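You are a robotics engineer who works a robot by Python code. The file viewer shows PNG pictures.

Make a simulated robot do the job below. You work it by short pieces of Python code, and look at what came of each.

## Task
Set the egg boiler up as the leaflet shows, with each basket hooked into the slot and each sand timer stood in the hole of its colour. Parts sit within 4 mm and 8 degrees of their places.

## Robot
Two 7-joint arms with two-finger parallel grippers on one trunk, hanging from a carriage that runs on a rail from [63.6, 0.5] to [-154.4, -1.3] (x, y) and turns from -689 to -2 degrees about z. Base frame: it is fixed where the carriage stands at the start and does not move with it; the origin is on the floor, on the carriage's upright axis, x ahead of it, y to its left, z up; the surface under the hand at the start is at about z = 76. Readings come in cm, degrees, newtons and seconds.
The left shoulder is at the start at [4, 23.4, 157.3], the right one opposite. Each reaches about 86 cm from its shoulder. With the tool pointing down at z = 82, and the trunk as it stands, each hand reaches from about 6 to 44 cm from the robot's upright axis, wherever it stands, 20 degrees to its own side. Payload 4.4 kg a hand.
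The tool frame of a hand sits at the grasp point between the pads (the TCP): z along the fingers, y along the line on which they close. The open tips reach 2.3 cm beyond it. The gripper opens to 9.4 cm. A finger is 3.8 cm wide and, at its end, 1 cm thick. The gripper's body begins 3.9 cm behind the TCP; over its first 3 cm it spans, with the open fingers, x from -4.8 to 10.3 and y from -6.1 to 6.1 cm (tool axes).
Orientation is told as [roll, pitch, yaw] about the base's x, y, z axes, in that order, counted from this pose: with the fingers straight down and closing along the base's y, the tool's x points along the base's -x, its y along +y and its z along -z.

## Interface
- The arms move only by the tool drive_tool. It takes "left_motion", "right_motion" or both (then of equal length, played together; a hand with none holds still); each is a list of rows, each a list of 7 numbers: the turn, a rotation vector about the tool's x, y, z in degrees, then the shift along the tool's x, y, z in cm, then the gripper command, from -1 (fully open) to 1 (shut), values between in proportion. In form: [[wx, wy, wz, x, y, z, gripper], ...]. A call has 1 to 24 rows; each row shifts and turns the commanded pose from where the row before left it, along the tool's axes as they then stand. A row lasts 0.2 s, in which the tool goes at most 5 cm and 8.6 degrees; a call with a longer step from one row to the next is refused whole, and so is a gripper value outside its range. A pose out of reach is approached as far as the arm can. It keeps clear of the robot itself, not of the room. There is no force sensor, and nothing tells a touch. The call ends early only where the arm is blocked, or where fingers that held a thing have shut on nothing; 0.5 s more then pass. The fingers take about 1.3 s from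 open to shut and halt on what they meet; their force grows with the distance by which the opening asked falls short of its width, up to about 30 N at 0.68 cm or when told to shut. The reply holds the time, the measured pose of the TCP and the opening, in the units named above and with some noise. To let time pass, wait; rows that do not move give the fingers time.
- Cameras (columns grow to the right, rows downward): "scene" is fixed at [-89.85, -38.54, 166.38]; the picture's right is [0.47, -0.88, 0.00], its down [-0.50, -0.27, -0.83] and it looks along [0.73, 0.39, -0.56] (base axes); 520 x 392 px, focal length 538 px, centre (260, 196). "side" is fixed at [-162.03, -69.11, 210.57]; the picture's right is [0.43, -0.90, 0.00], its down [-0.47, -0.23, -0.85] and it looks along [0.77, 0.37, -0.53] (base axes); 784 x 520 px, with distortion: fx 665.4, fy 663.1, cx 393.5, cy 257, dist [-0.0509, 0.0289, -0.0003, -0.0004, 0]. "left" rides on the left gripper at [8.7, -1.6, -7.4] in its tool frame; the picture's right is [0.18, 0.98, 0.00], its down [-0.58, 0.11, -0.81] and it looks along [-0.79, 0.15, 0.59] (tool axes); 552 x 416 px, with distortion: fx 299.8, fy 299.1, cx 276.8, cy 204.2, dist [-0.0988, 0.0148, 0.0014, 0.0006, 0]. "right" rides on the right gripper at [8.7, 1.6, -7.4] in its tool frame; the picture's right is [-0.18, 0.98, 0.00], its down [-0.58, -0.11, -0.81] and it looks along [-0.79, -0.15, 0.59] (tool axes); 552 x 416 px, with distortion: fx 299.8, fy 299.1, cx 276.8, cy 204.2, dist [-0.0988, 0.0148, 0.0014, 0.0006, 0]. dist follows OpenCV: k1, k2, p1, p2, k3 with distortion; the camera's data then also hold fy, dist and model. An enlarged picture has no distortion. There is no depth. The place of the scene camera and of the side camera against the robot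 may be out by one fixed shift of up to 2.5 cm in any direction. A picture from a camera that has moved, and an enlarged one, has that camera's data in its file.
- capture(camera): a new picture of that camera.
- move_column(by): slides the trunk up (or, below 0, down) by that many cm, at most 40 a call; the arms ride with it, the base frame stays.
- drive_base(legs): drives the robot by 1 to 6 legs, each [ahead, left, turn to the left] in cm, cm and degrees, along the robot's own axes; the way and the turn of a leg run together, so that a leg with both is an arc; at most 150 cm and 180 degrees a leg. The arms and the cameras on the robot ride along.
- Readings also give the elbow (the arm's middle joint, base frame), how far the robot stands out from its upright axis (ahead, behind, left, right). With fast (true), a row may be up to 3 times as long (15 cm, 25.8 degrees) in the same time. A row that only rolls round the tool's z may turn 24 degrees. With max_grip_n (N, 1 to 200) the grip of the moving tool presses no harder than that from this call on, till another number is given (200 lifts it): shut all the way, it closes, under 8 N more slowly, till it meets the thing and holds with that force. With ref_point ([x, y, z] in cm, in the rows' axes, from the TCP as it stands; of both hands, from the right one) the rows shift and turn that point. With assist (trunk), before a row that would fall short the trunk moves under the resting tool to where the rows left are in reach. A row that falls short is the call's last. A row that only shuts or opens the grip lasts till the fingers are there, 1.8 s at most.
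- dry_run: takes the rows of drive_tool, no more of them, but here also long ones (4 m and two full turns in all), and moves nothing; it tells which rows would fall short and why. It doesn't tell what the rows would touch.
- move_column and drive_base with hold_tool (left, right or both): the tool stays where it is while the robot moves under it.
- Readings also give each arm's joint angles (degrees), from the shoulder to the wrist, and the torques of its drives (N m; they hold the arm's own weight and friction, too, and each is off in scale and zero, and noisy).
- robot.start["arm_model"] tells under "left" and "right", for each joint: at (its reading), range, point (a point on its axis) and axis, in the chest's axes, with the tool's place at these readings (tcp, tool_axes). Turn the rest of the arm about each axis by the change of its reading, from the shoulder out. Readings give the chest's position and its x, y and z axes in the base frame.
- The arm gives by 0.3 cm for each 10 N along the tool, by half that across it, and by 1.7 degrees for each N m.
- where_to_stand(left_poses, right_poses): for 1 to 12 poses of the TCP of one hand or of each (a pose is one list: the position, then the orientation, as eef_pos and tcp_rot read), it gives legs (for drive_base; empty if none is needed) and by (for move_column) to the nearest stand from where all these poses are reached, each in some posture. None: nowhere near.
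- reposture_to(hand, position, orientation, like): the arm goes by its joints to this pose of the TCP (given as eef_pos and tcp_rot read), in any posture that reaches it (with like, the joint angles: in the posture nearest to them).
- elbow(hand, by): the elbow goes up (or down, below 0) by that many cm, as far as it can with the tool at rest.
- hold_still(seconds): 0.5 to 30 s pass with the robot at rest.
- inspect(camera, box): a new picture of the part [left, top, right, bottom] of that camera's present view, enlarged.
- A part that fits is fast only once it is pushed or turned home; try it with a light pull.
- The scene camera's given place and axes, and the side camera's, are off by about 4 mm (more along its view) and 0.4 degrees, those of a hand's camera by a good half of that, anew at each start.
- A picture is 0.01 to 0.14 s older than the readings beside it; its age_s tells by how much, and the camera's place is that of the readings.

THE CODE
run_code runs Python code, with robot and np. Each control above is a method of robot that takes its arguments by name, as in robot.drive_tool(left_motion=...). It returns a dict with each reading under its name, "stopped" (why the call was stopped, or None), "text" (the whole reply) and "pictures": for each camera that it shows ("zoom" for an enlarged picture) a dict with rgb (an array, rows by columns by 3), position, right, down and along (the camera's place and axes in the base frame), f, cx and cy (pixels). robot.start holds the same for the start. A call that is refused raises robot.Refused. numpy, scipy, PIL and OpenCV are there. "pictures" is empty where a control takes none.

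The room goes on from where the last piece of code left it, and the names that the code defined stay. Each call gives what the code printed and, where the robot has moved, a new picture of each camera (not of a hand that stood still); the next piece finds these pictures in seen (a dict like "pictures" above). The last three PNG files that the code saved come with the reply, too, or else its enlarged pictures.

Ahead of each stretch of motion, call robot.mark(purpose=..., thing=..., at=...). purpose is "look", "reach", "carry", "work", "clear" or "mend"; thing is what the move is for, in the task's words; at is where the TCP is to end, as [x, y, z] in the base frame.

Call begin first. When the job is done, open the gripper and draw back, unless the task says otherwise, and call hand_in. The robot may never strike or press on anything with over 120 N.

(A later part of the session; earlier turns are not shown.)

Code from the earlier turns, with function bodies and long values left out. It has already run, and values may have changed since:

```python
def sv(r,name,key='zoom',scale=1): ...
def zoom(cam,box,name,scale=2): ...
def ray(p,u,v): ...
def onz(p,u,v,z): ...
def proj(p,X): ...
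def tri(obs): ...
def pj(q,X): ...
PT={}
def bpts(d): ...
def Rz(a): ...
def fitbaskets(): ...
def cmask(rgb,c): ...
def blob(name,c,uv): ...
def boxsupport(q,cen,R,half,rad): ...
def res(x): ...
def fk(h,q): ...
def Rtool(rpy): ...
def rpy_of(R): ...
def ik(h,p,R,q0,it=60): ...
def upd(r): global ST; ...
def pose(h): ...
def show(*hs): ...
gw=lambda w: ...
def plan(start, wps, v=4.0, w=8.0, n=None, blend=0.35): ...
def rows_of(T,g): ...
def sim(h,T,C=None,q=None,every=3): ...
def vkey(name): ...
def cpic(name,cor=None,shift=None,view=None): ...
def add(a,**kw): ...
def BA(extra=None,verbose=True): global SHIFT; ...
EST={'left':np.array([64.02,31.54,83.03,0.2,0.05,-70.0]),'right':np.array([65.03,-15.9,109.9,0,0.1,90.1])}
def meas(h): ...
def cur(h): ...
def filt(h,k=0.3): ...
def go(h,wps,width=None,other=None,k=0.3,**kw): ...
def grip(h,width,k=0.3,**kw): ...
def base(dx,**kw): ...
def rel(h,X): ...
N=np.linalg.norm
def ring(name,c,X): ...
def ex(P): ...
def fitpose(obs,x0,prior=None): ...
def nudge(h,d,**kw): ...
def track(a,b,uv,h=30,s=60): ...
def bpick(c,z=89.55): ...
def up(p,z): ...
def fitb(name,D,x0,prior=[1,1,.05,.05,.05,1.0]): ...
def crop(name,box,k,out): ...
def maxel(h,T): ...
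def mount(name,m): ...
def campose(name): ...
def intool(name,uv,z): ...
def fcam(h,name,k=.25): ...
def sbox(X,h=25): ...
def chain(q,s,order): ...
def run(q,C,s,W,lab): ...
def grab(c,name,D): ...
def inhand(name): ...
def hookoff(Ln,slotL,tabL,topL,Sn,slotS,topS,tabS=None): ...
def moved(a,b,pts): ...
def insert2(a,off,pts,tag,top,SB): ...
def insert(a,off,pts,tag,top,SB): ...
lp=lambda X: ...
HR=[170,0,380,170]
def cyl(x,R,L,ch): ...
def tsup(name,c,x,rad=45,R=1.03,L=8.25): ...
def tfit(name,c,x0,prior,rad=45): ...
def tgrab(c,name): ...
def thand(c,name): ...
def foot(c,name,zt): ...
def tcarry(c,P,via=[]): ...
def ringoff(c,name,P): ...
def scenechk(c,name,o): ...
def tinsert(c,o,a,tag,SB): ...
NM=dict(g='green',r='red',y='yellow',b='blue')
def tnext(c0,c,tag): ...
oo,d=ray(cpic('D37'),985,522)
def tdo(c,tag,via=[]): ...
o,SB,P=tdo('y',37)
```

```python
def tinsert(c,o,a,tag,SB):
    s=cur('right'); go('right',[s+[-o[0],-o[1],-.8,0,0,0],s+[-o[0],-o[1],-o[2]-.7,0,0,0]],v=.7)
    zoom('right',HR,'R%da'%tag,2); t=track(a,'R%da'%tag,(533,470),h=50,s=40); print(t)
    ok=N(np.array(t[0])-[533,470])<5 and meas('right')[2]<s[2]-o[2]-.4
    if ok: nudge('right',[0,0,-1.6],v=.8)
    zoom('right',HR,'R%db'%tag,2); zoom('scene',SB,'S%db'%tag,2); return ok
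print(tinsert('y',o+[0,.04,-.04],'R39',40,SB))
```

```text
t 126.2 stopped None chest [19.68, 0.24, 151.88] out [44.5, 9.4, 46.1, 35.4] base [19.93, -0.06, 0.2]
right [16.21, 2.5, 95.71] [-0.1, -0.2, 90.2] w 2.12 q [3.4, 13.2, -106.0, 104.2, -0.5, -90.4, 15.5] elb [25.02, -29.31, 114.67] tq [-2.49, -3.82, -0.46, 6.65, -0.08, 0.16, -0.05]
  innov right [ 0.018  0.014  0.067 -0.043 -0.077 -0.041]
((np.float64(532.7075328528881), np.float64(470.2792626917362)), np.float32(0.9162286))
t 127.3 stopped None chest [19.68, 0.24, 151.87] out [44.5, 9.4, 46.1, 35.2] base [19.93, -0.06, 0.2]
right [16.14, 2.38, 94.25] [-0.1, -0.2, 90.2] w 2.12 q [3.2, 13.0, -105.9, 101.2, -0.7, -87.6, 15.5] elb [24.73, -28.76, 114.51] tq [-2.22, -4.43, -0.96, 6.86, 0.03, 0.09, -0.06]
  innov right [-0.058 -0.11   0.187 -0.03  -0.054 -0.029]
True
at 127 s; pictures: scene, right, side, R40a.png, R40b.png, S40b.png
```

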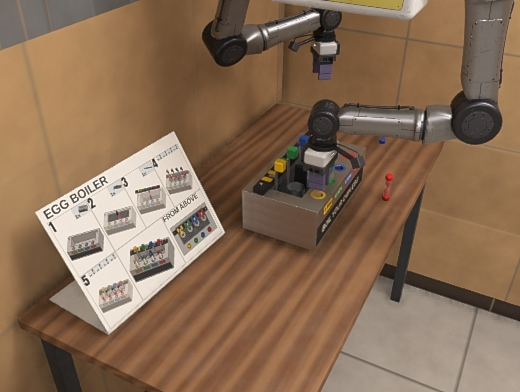

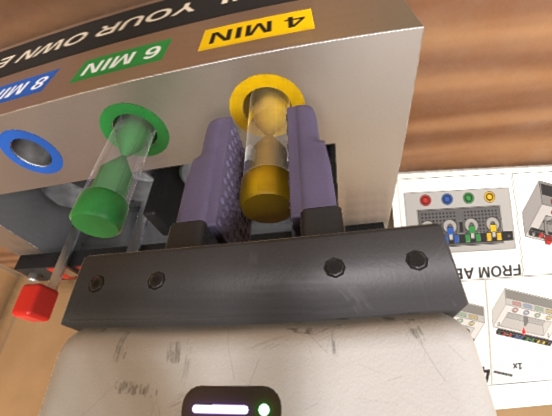

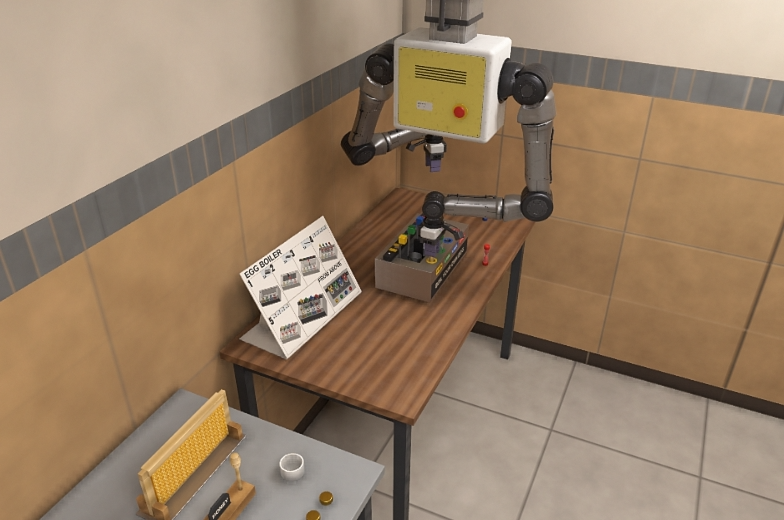

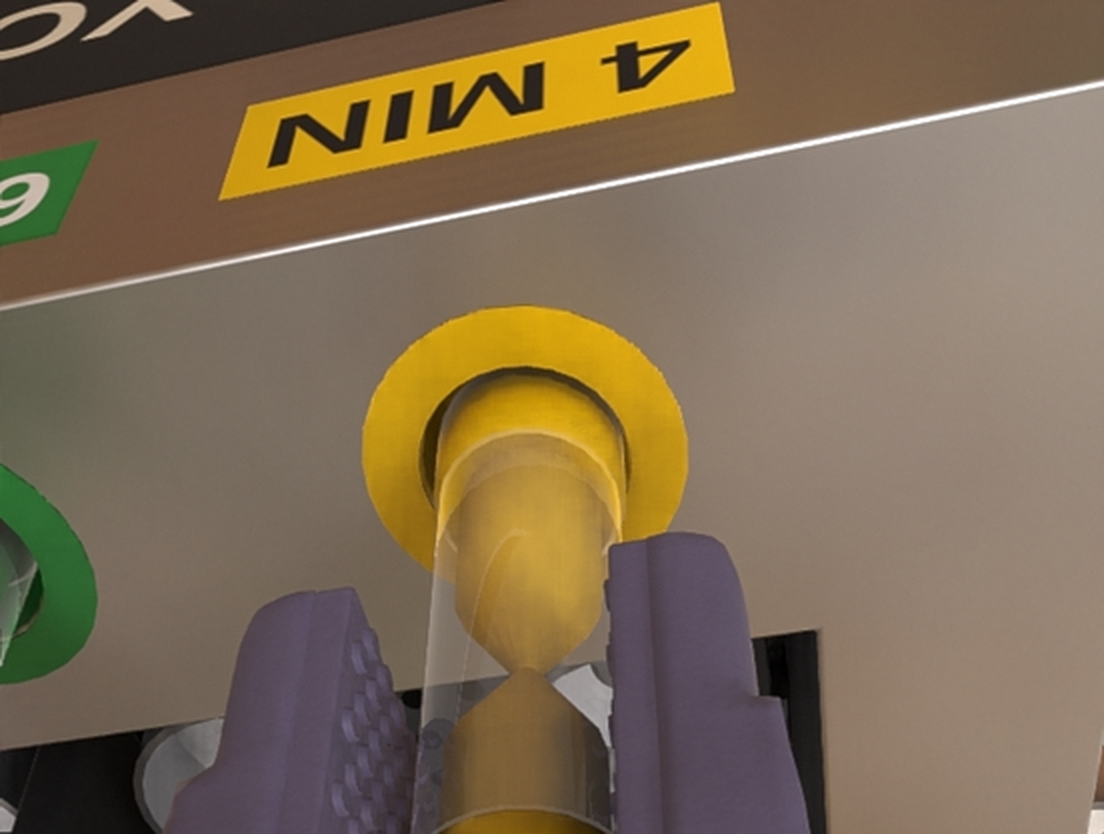

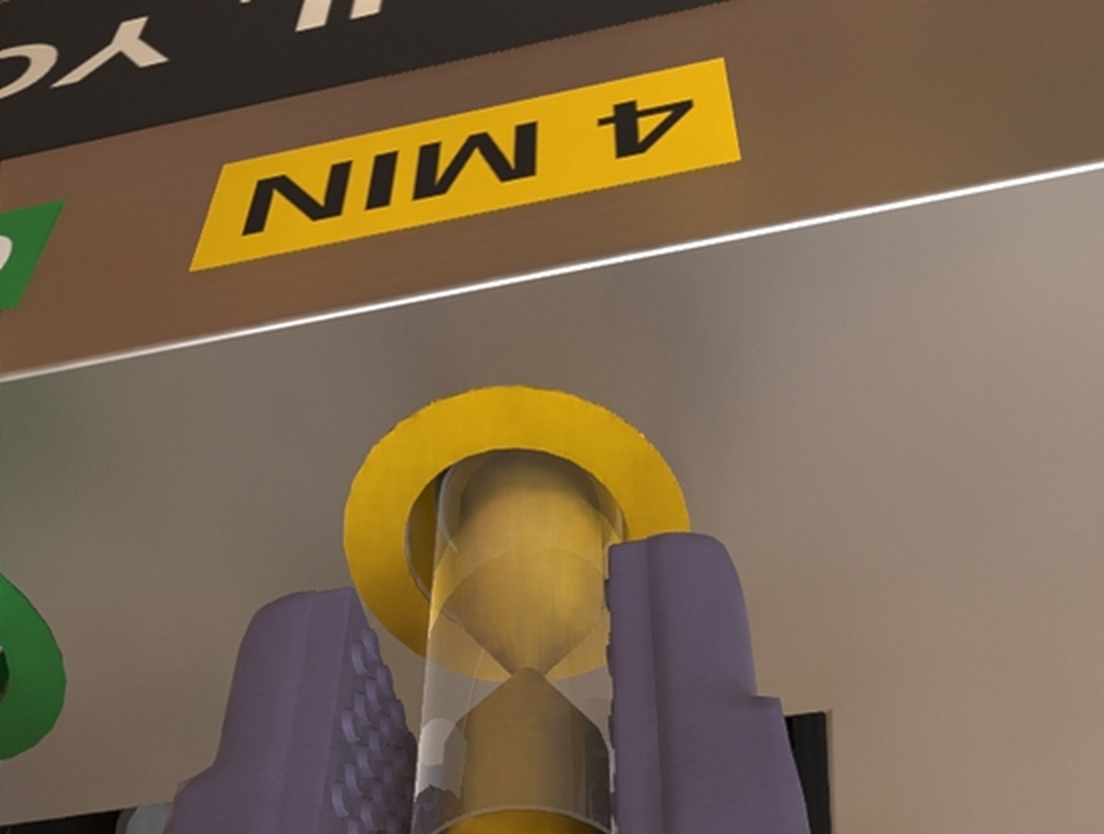

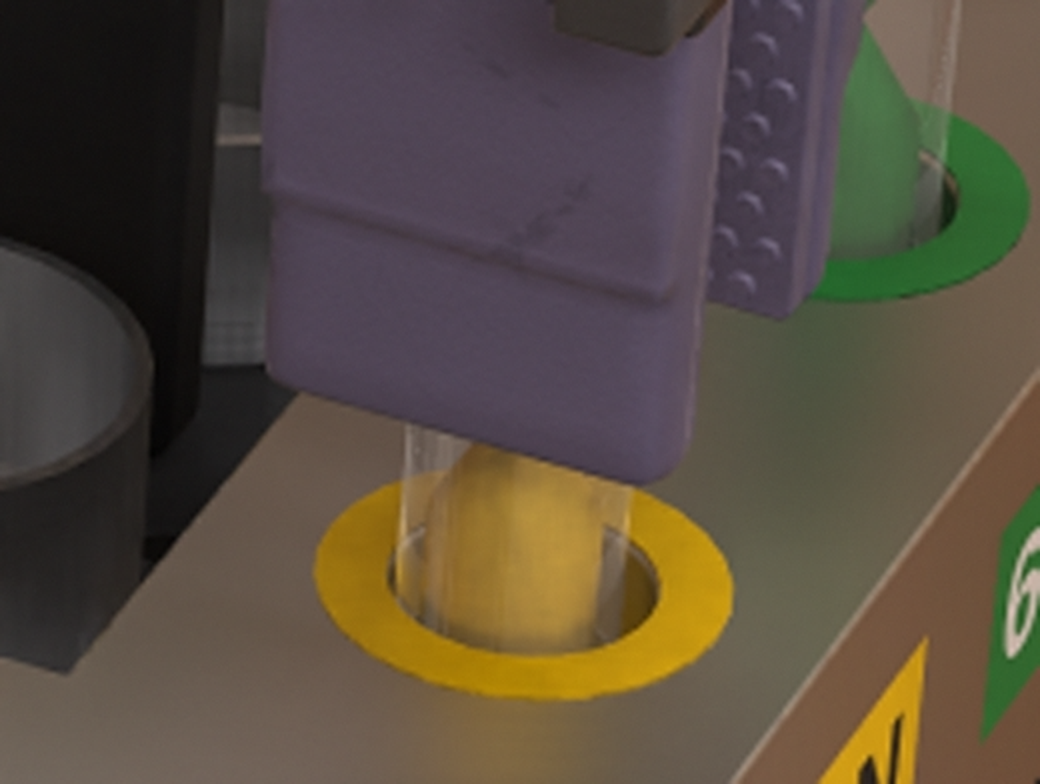

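```python
tnext('y','r',41)
o,SB,P=tdo('r',41)
```

```text
t 128.3 stopped None chest [19.68, 0.24, 151.88] out [44.5, 9.4, 46.1, 35.2] base [19.93, -0.06, 0.2]
right [16.13, 2.38, 94.25] [-0.1, -0.2, 90.2] w 4.8 q [3.2, 13.0, -105.9, 101.2, -0.7, -87.6, 15.5] elb [24.73, -28.76, 114.51] tq [-1.57, -3.28, -0.94, 6.4, 0.0, 0.02, -0.03]
  innov right [-0.05  -0.077  0.131 -0.021 -0.038 -0.02 ]
t 131.3 stopped None chest [19.68, 0.25, 151.92] out [44.5, 9.4, 46.1, 44.4] base [19.93, -0.06, 0.2]
right [42.03, -8.9, 88.17] [0.0, -0.1, 90.4] w 4.8 q [21.9, 27.1, -91.1, 93.0, 23.4, -67.2, -8.5] elb [36.78, -37.53, 119.6] tq [8.64, 2.46, 2.82, 5.74, 0.0, 0.03, -0.04]
  innov right [ 0.134  0.088 -0.33   0.    -0.1    0.1  ]
timer [41.939 -9.096 76.187  0.02   0.017] rms 1.19
to go [-0.12  -0.117]
t 132.4 stopped None chest [19.68, 0.24, 151.91] out [44.5, 9.4, 46.1, 42.4] base [19.93, -0.06, 0.2]
right [41.8, -9.14, 83.39] [-0.1, -0.2, 90.3] w 4.8 q [19.9, 23.4, -91.3, 81.7, 22.6, -59.8, -10.5] elb [35.99, -35.31, 118.2] tq [8.02, 1.09, 2.23, 3.92, 0.01, 0.09, -0.09]
  innov right [-0.066 -0.114  0.09  -0.1   -0.2    0.   ]
t 134.6 stopped None chest [19.68, 0.24, 151.91] out [44.5, 9.4, 46.1, 42.4] base [19.93, -0.06, 0.2]
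right [41.77, -9.11, 83.37] [-0.1, -0.2, 90.3] w 2.13 q [19.9, 23.3, -91.3, 81.7, 22.6, -59.8, -10.5] elb [35.99, -35.31, 118.2] tq [8.18, 1.71, 2.62, 4.55, 0.05, 0.12, -0.07]
  innov right [-0.076 -0.05   0.043 -0.07  -0.14   0.   ]
foot in tool [ 0.041 -0.054] 7.254812701467387 rms 0.99
t 137.0 stopped None chest [19.67, 0.24, 151.85] out [44.5, 9.4, 46.1, 35.2] base [19.93, -0.06, 0.2]
right [38.74, 2.88, 97.6] [0.0, 0.1, 90.3] w 2.12 q [23.4, 14.5, -91.8, 103.2, 22.9, -88.2, 1.1] elb [38.21, -29.49, 117.69] tq [8.29, -2.69, 3.21, 6.13, 0.0, 0.13, -0.07]
  innov right [ 0.06   0.098 -0.312  0.     0.1    0.   ]
((np.float64(533.3034311830997), np.float64(450.21888241171837)), np.float32(0.9245814))
ring [38.762  2.693  1.882] rms 0.35 foot off [-0.03   0.196  1.267]
at 137 s; pictures: scene, right, side, R43.png, S43.png, chk.png
```

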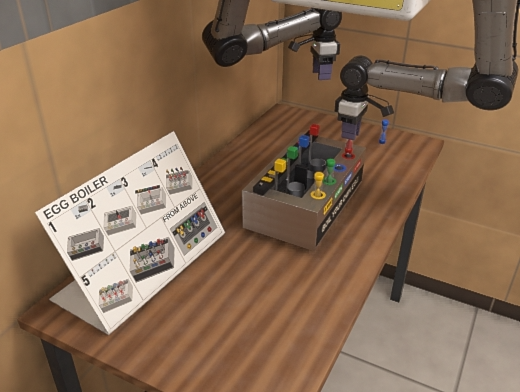

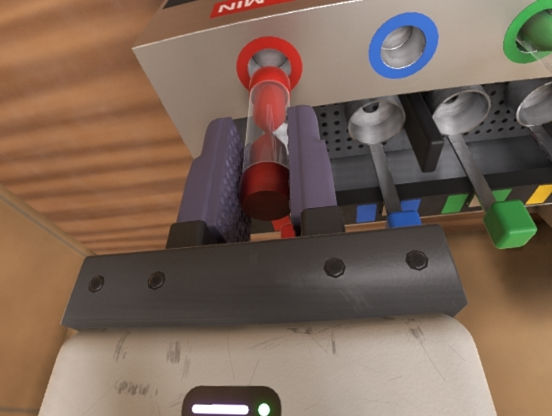

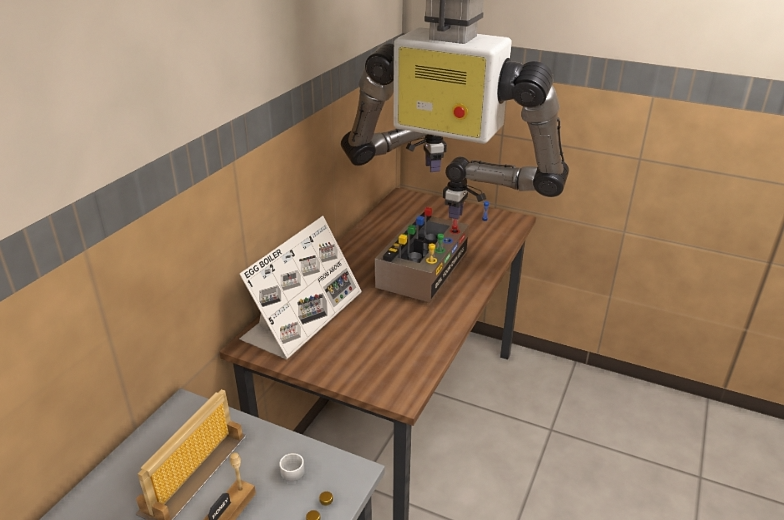

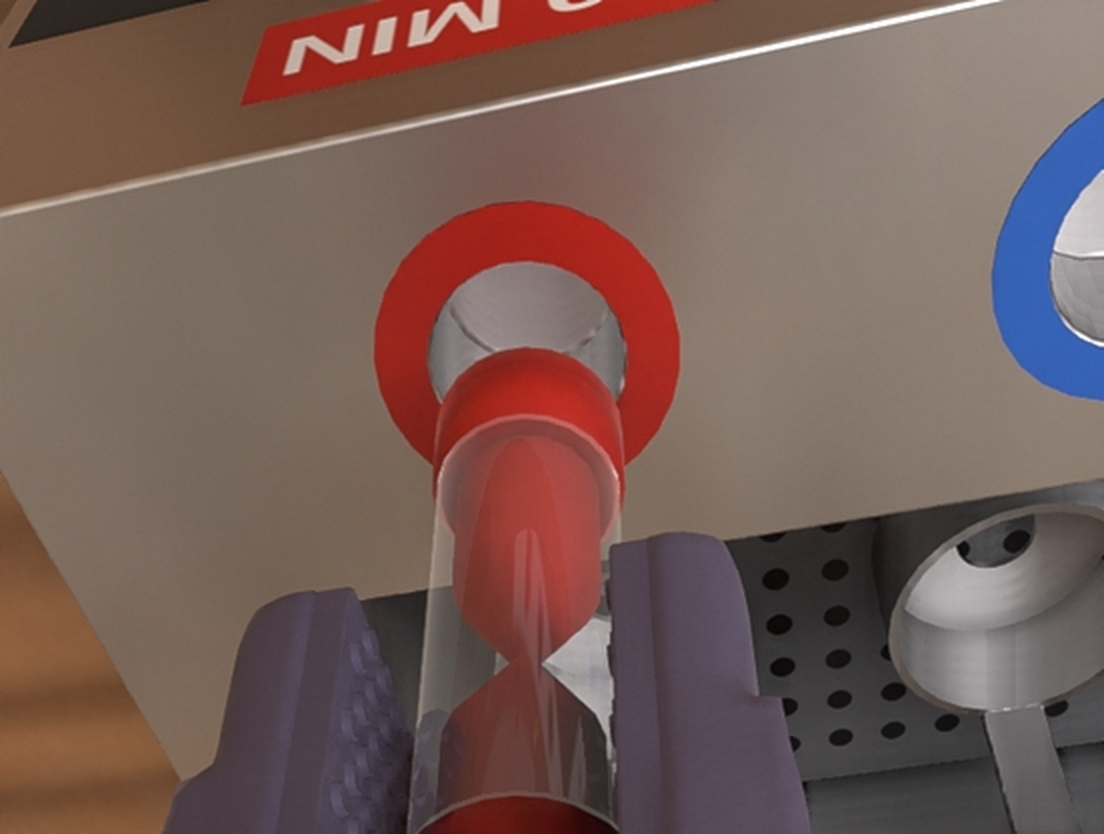

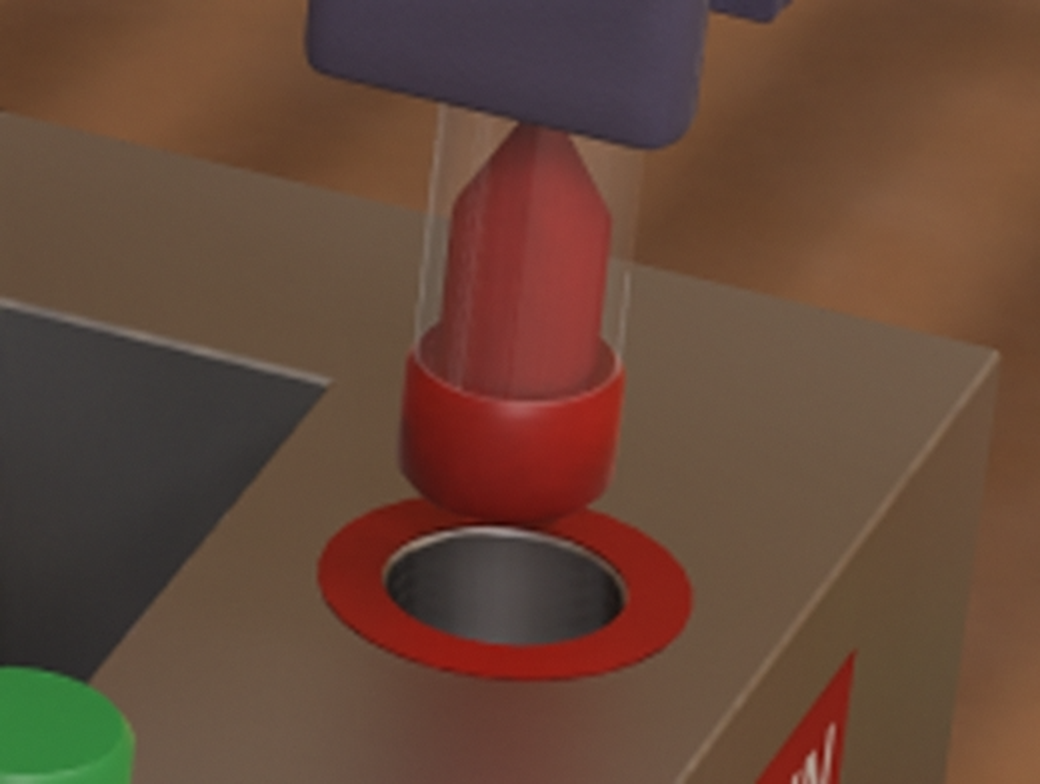

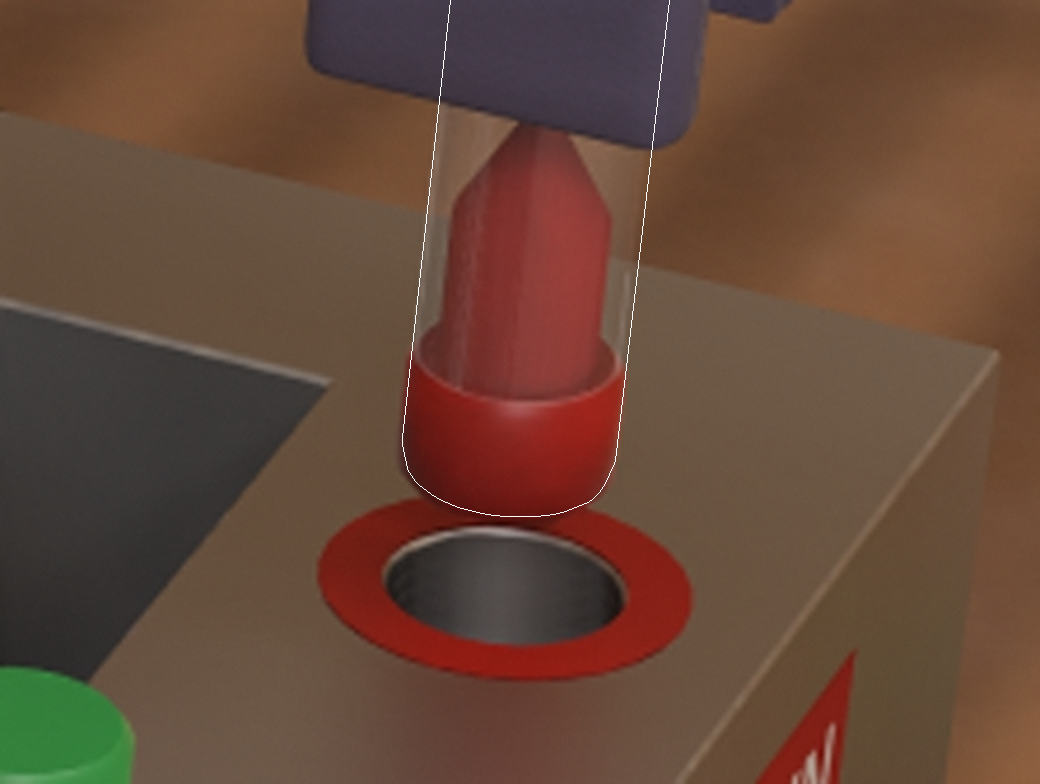

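```python
print(tinsert('r',o+[0,.01,-.03],'R43',44,SB))
```

```text
t 138.4 stopped None chest [19.68, 0.24, 151.85] out [44.5, 9.4, 46.1, 35.2] base [19.93, -0.06, 0.2]
right [38.74, 2.65, 95.84] [0.0, 0.0, 90.3] w 2.12 q [22.7, 14.4, -92.2, 100.3, 22.2, -85.5, 0.4] elb [38.03, -29.4, 117.91] tq [7.92, -3.4, 3.01, 5.61, -0.02, 0.02, -0.06]
  innov right [ 0.011 -0.076  0.041 -0.01  -0.058  0.006]
((np.float64(532.100550532341), np.float64(470.0214508958161)), np.float32(0.8426001))
t 139.6 stopped None chest [19.68, 0.23, 151.85] out [44.5, 9.4, 46.1, 35.2] base [19.93, -0.06, 0.2]
right [38.72, 2.75, 94.43] [0.0, 0.1, 90.3] w 2.12 q [22.1, 14.0, -92.4, 97.5, 21.7, -83.1, -0.2] elb [37.82, -29.15, 117.45] tq [7.45, -3.35, 2.73, 5.69, -0.06, 0.1, -0.07]
  innov right [-0.012  0.047  0.219 -0.007  0.06   0.005]
True
at 140 s; pictures: scene, right, side, R44a.png, R44b.png, S44b.png
```

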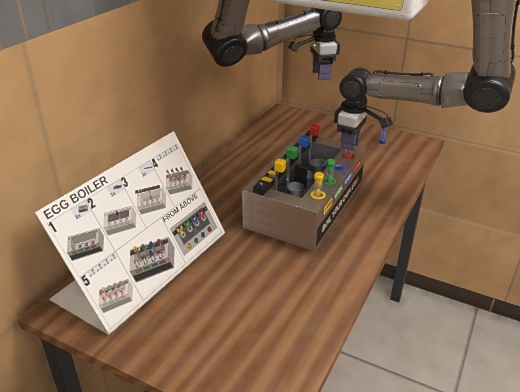

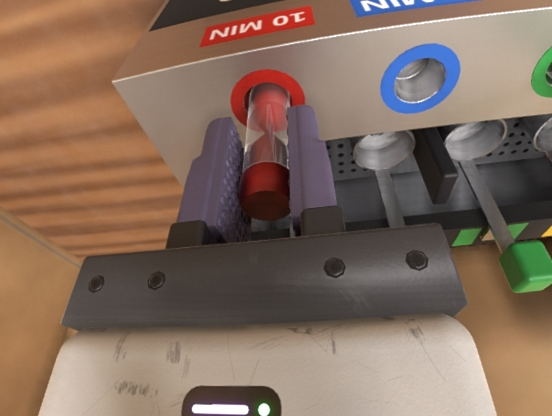

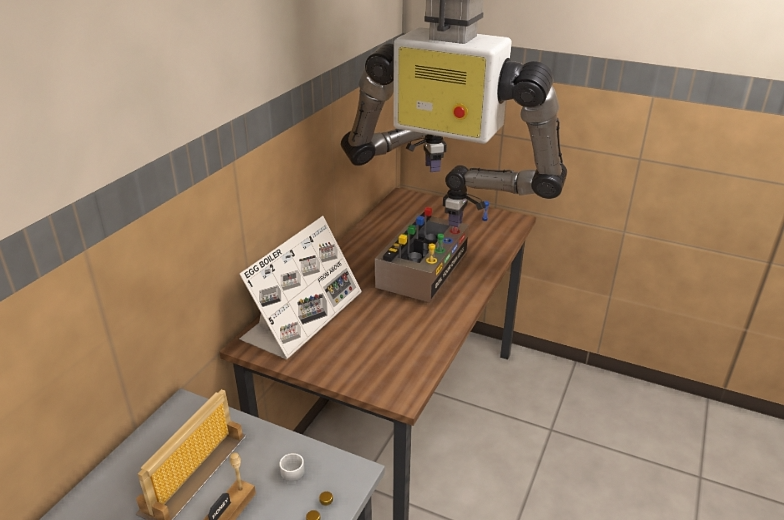

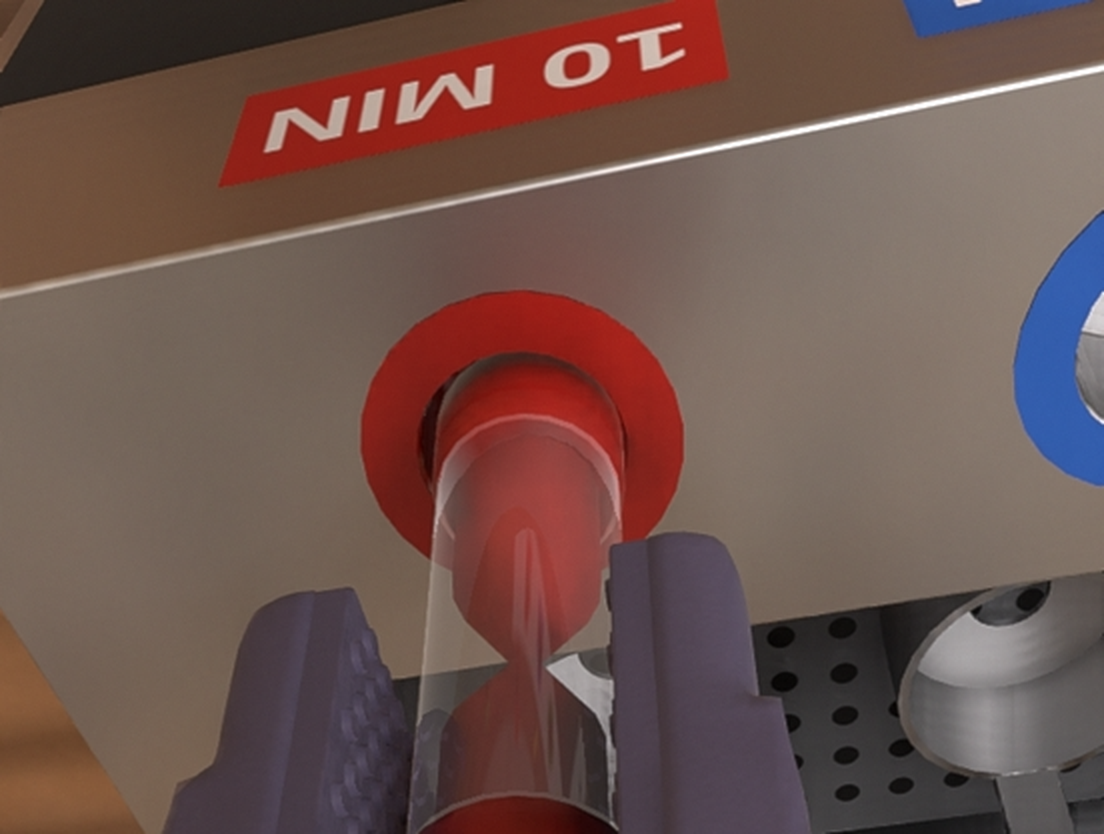

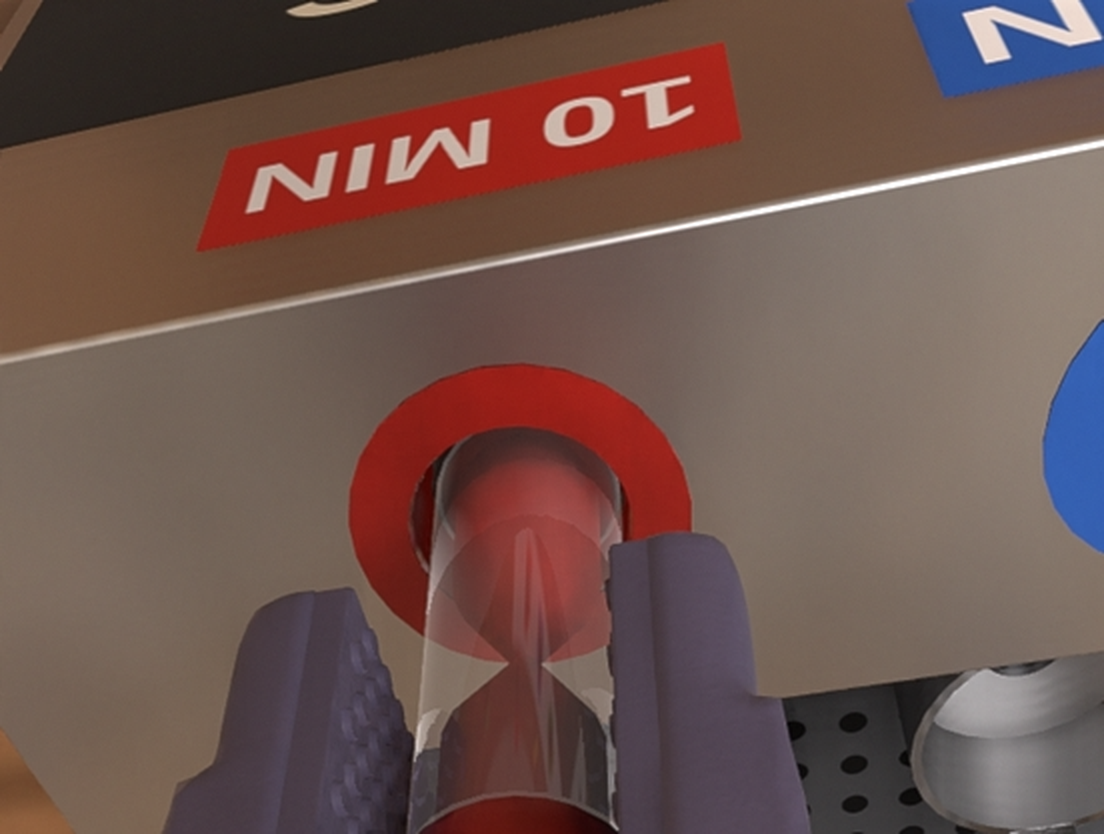

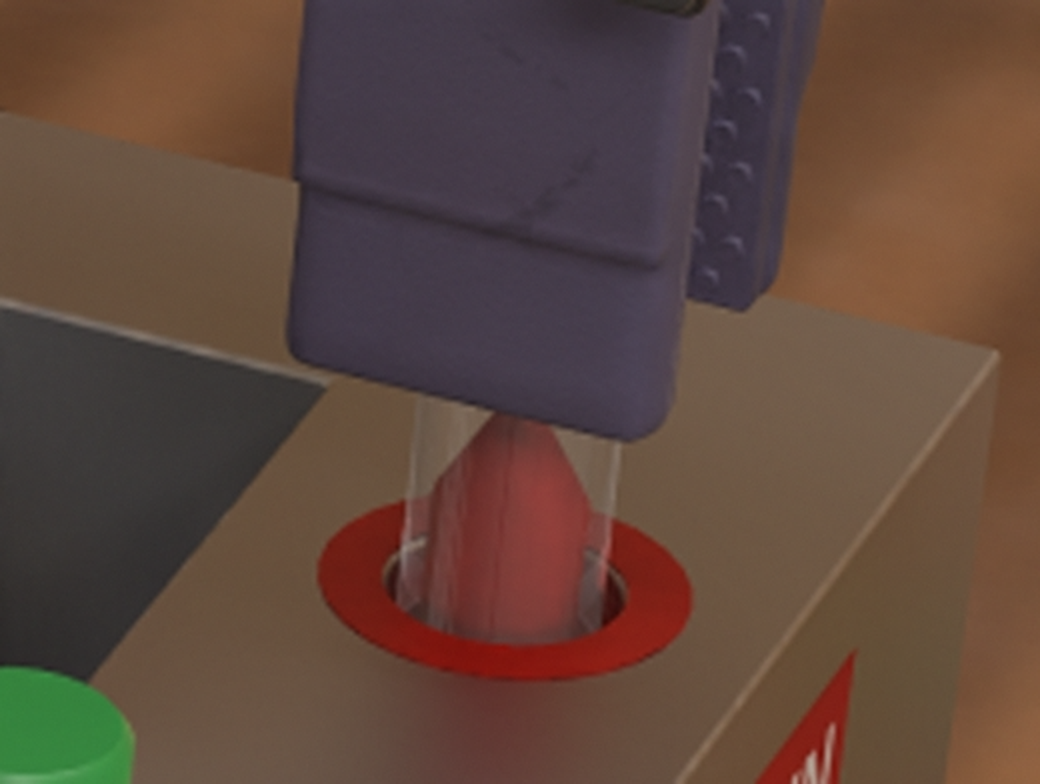

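```python
r=nudge('right',[0,0,-.2])
s=cur('right'); robot.mark(purpose='clear',thing='red sand timer',at=[float(s[0]),float(s[1]),100.5]); grip('right',4.8)
go('right',[up(cur('right'),100.5)])
g=np.r_[up(PT['Tb'],83.3),0,0,90.3]; robot.mark(purpose='reach',thing='blue sand timer',at=[float(a) for a in g[:3]])
r=base(19)
go('right',[up(g,98),up(g,88.6)],k=.45)
zoom('right',HR,'R45',2); zoom('side',[375,195,475,275],'D45',2)
print(robot.dry_run(right_motion=[[0,0,0,0,0,5.4,0]])['text'])
```

```text
t 140.1 stopped None chest [19.68, 0.24, 151.85] out [44.5, 9.4, 46.1, 35.2] base [19.93, -0.06, 0.2]
right [38.77, 2.68, 94.19] [0.0, 0.0, 90.3] w 2.12 q [22.1, 13.9, -92.5, 97.0, 21.7, -82.8, -0.3] elb [37.82, -29.15, 117.45] tq [8.05, -3.49, 2.56, 5.54, -0.03, 0.02, -0.04]
  innov right [ 0.041 -0.037  0.113 -0.005 -0.058  0.003]
t 141.3 stopped None chest [19.68, 0.24, 151.85] out [44.5, 9.4, 46.1, 35.2] base [19.93, -0.06, 0.2]
right [38.77, 2.68, 94.19] [0.0, 0.0, 90.3] w 4.82 q [22.1, 13.9, -92.5, 97.0, 21.6, -82.8, -0.3] elb [37.82, -29.15, 117.45] tq [8.53, -3.21, 2.89, 5.76, 0.07, 0.02, -0.07]
  innov right [ 0.029 -0.026  0.079 -0.004 -0.041  0.002]
t 142.4 stopped None chest [19.67, 0.24, 151.85] out [44.5, 9.4, 46.1, 35.5] base [19.93, -0.06, 0.2]
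right [38.8, 2.84, 100.6] [0.0, 0.0, 90.3] w 4.82 q [23.9, 15.1, -90.5, 108.5, 23.8, -92.9, 1.9] elb [38.56, -29.88, 118.03] tq [7.91, -3.59, 2.58, 5.77, 0.02, 0.09, -0.04]
  innov right [ 0.05   0.142  0.1   -0.002 -0.029  0.002]
t 144.2 stopped None chest [38.32, 0.27, 151.85] out [44.5, 9.4, 46.1, 35.5] base [38.25, -0.12, 0.4]
left [77.38, 20.48, 105.08] [-0.1, -0.2, -50.0] w 4.83 q [9.0, 25.7, -31.8, 107.4, 27.0, -100.1, -14.0] elb [50.08, 38.71, 118.19] tq [9.61, 4.78, 5.01, 4.67, -0.02, 0.11, -0.02]
right [57.5, 2.85, 100.65] [0.0, 0.0, 90.2] w 4.82 q [23.9, 15.1, -90.5, 108.5, 23.8, -92.9, 1.8] elb [57.37, -29.73, 118.08] tq [9.14, -2.76, 3.23, 5.94, 0.07, 0.05, -0.03]
  innov left [ 0.045 -0.029 -0.017 -0.082 -0.084 -0.036]
  innov right [ 0.085  0.079  0.12  -0.002 -0.02  -0.099]
t 146.4 stopped None chest [38.37, 0.27, 151.85] out [44.5, 9.4, 46.1, 31.2] base [38.17, 0.25, 0.4]
right [75.05, 2.46, 88.51] [0.0, 0.0, 90.2] w 4.82 q [30.8, 5.2, -82.8, 63.6, 34.3, -67.0, -23.4] elb [62.15, -23.55, 119.7] tq [14.07, -3.76, 3.34, 4.41, -0.07, 0.04, 0.02]
  innov right [ 0.002 -0.047 -0.09   0.     0.    -0.1  ]
every row is in reach
at 146 s; pictures: scene, right, left, side, R45.png, D45.png
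```

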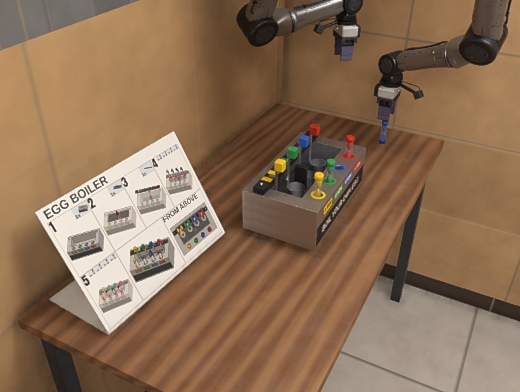

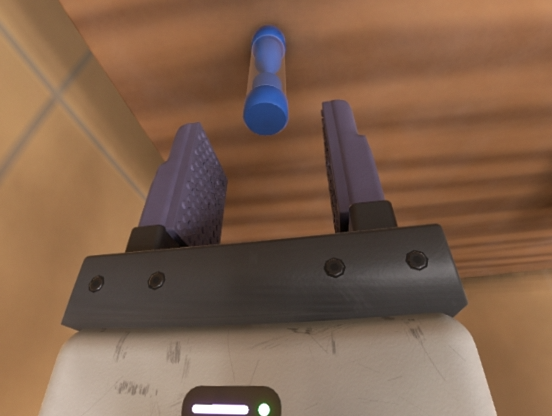

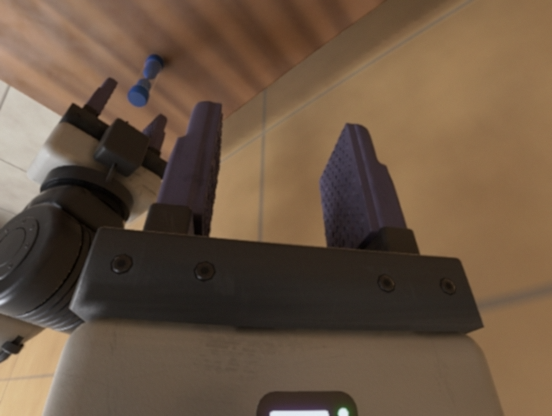

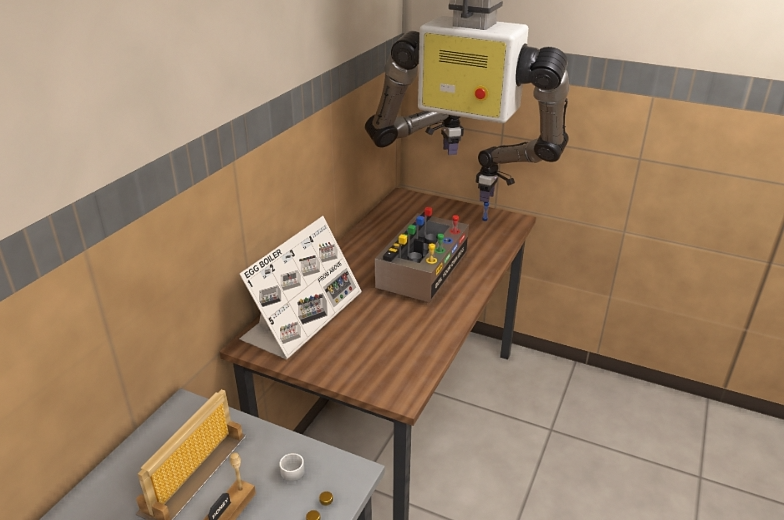

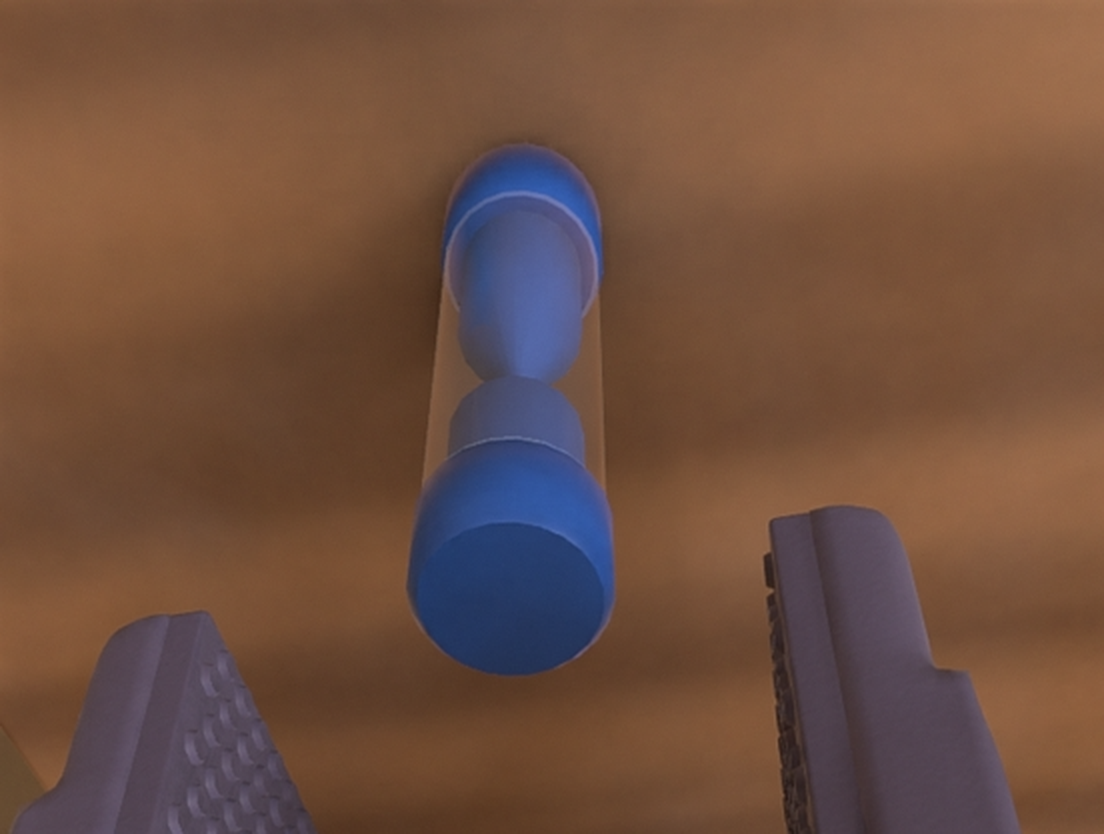

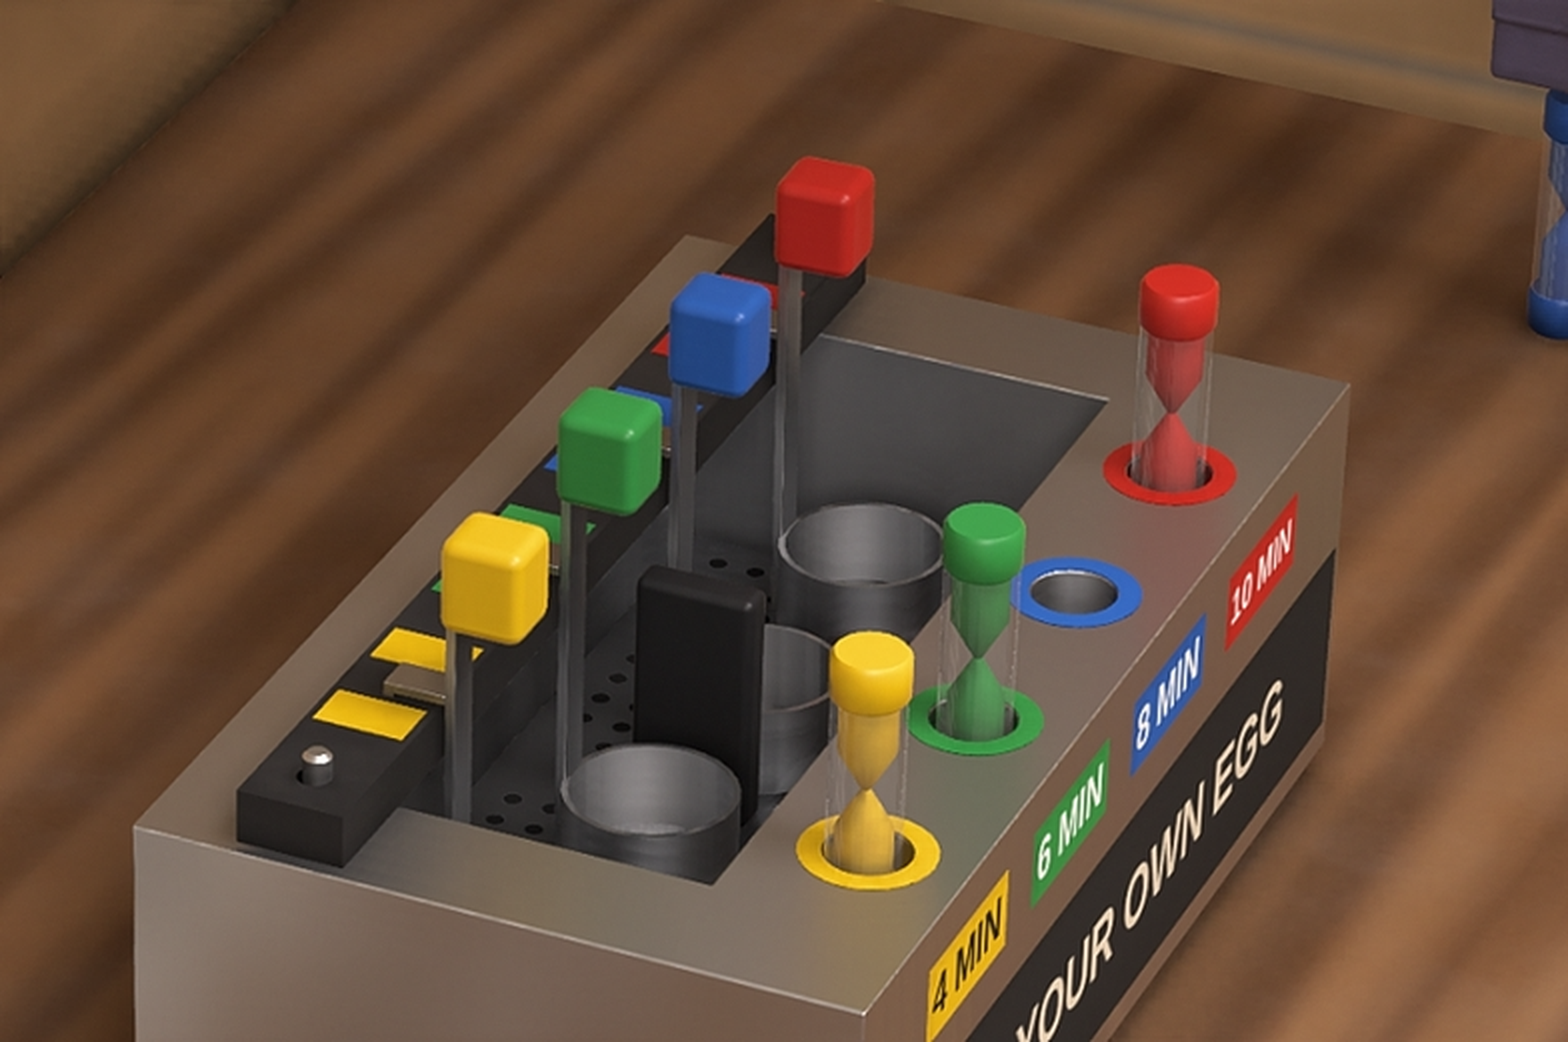

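```python
o,SB,P=tdo('b',45,via=[[36,-5,101.5,0,0,90.3]])
```

```text
timer [75.254  2.622 76.021  0.011  0.083] rms 1.01
to go [ 0.153 -0.018]
t 147.6 stopped None chest [38.36, 0.27, 151.85] out [44.5, 9.4, 46.1, 29.3] base [38.17, 0.25, 0.4]
right [75.38, 2.57, 83.54] [0.0, 0.0, 90.3] w 4.82 q [29.2, -1.0, -82.5, 46.6, 35.0, -57.2, -29.4] elb [61.03, -19.17, 119.44] tq [13.84, -5.07, 2.3, 3.97, -0.08, -0.08, -0.04]
  innov right [0.255 0.083 0.24  0.    0.    0.   ]
t 149.9 stopped None chest [38.37, 0.27, 151.85] out [44.5, 9.4, 46.1, 29.3] base [38.17, 0.25, 0.4]
right [75.29, 2.52, 83.35] [0.0, 0.0, 90.3] w 2.13 q [29.2, -1.1, -82.5, 46.4, 35.1, -57.0, -29.5] elb [61.03, -19.1, 119.38] tq [14.18, -5.32, 2.24, 3.89, -0.02, 0.05, -0.07]
  innov right [ 0.089  0.008 -0.022  0.     0.     0.   ]
foot in tool [0.009 0.003] 7.262538485836075 rms 2.09
t 153.9 stopped None chest [38.36, 0.27, 151.8] out [44.5, 12.0, 46.1, 35.1] base [38.17, 0.25, 0.4]
right [31.23, 2.6, 97.89] [0.0, 0.0, 90.3] w 2.12 q [0.4, 12.5, -108.9, 106.6, -3.7, -94.7, 18.1] elb [41.77, -28.41, 114.45] tq [-2.66, -3.59, -1.17, 7.09, 0.1, 0.06, -0.11]
  innov right [-0.04  -0.105 -0.022  0.     0.     0.   ]
((np.float64(532.5131943523884), np.float64(450.11818397790194)), np.float32(0.92440146))
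ring [31.323  2.589  1.902] rms 0.34 foot off [-0.168  0.024  1.756]
at 154 s; pictures: scene, right, side, R47.png, S47.png, chk.png
```

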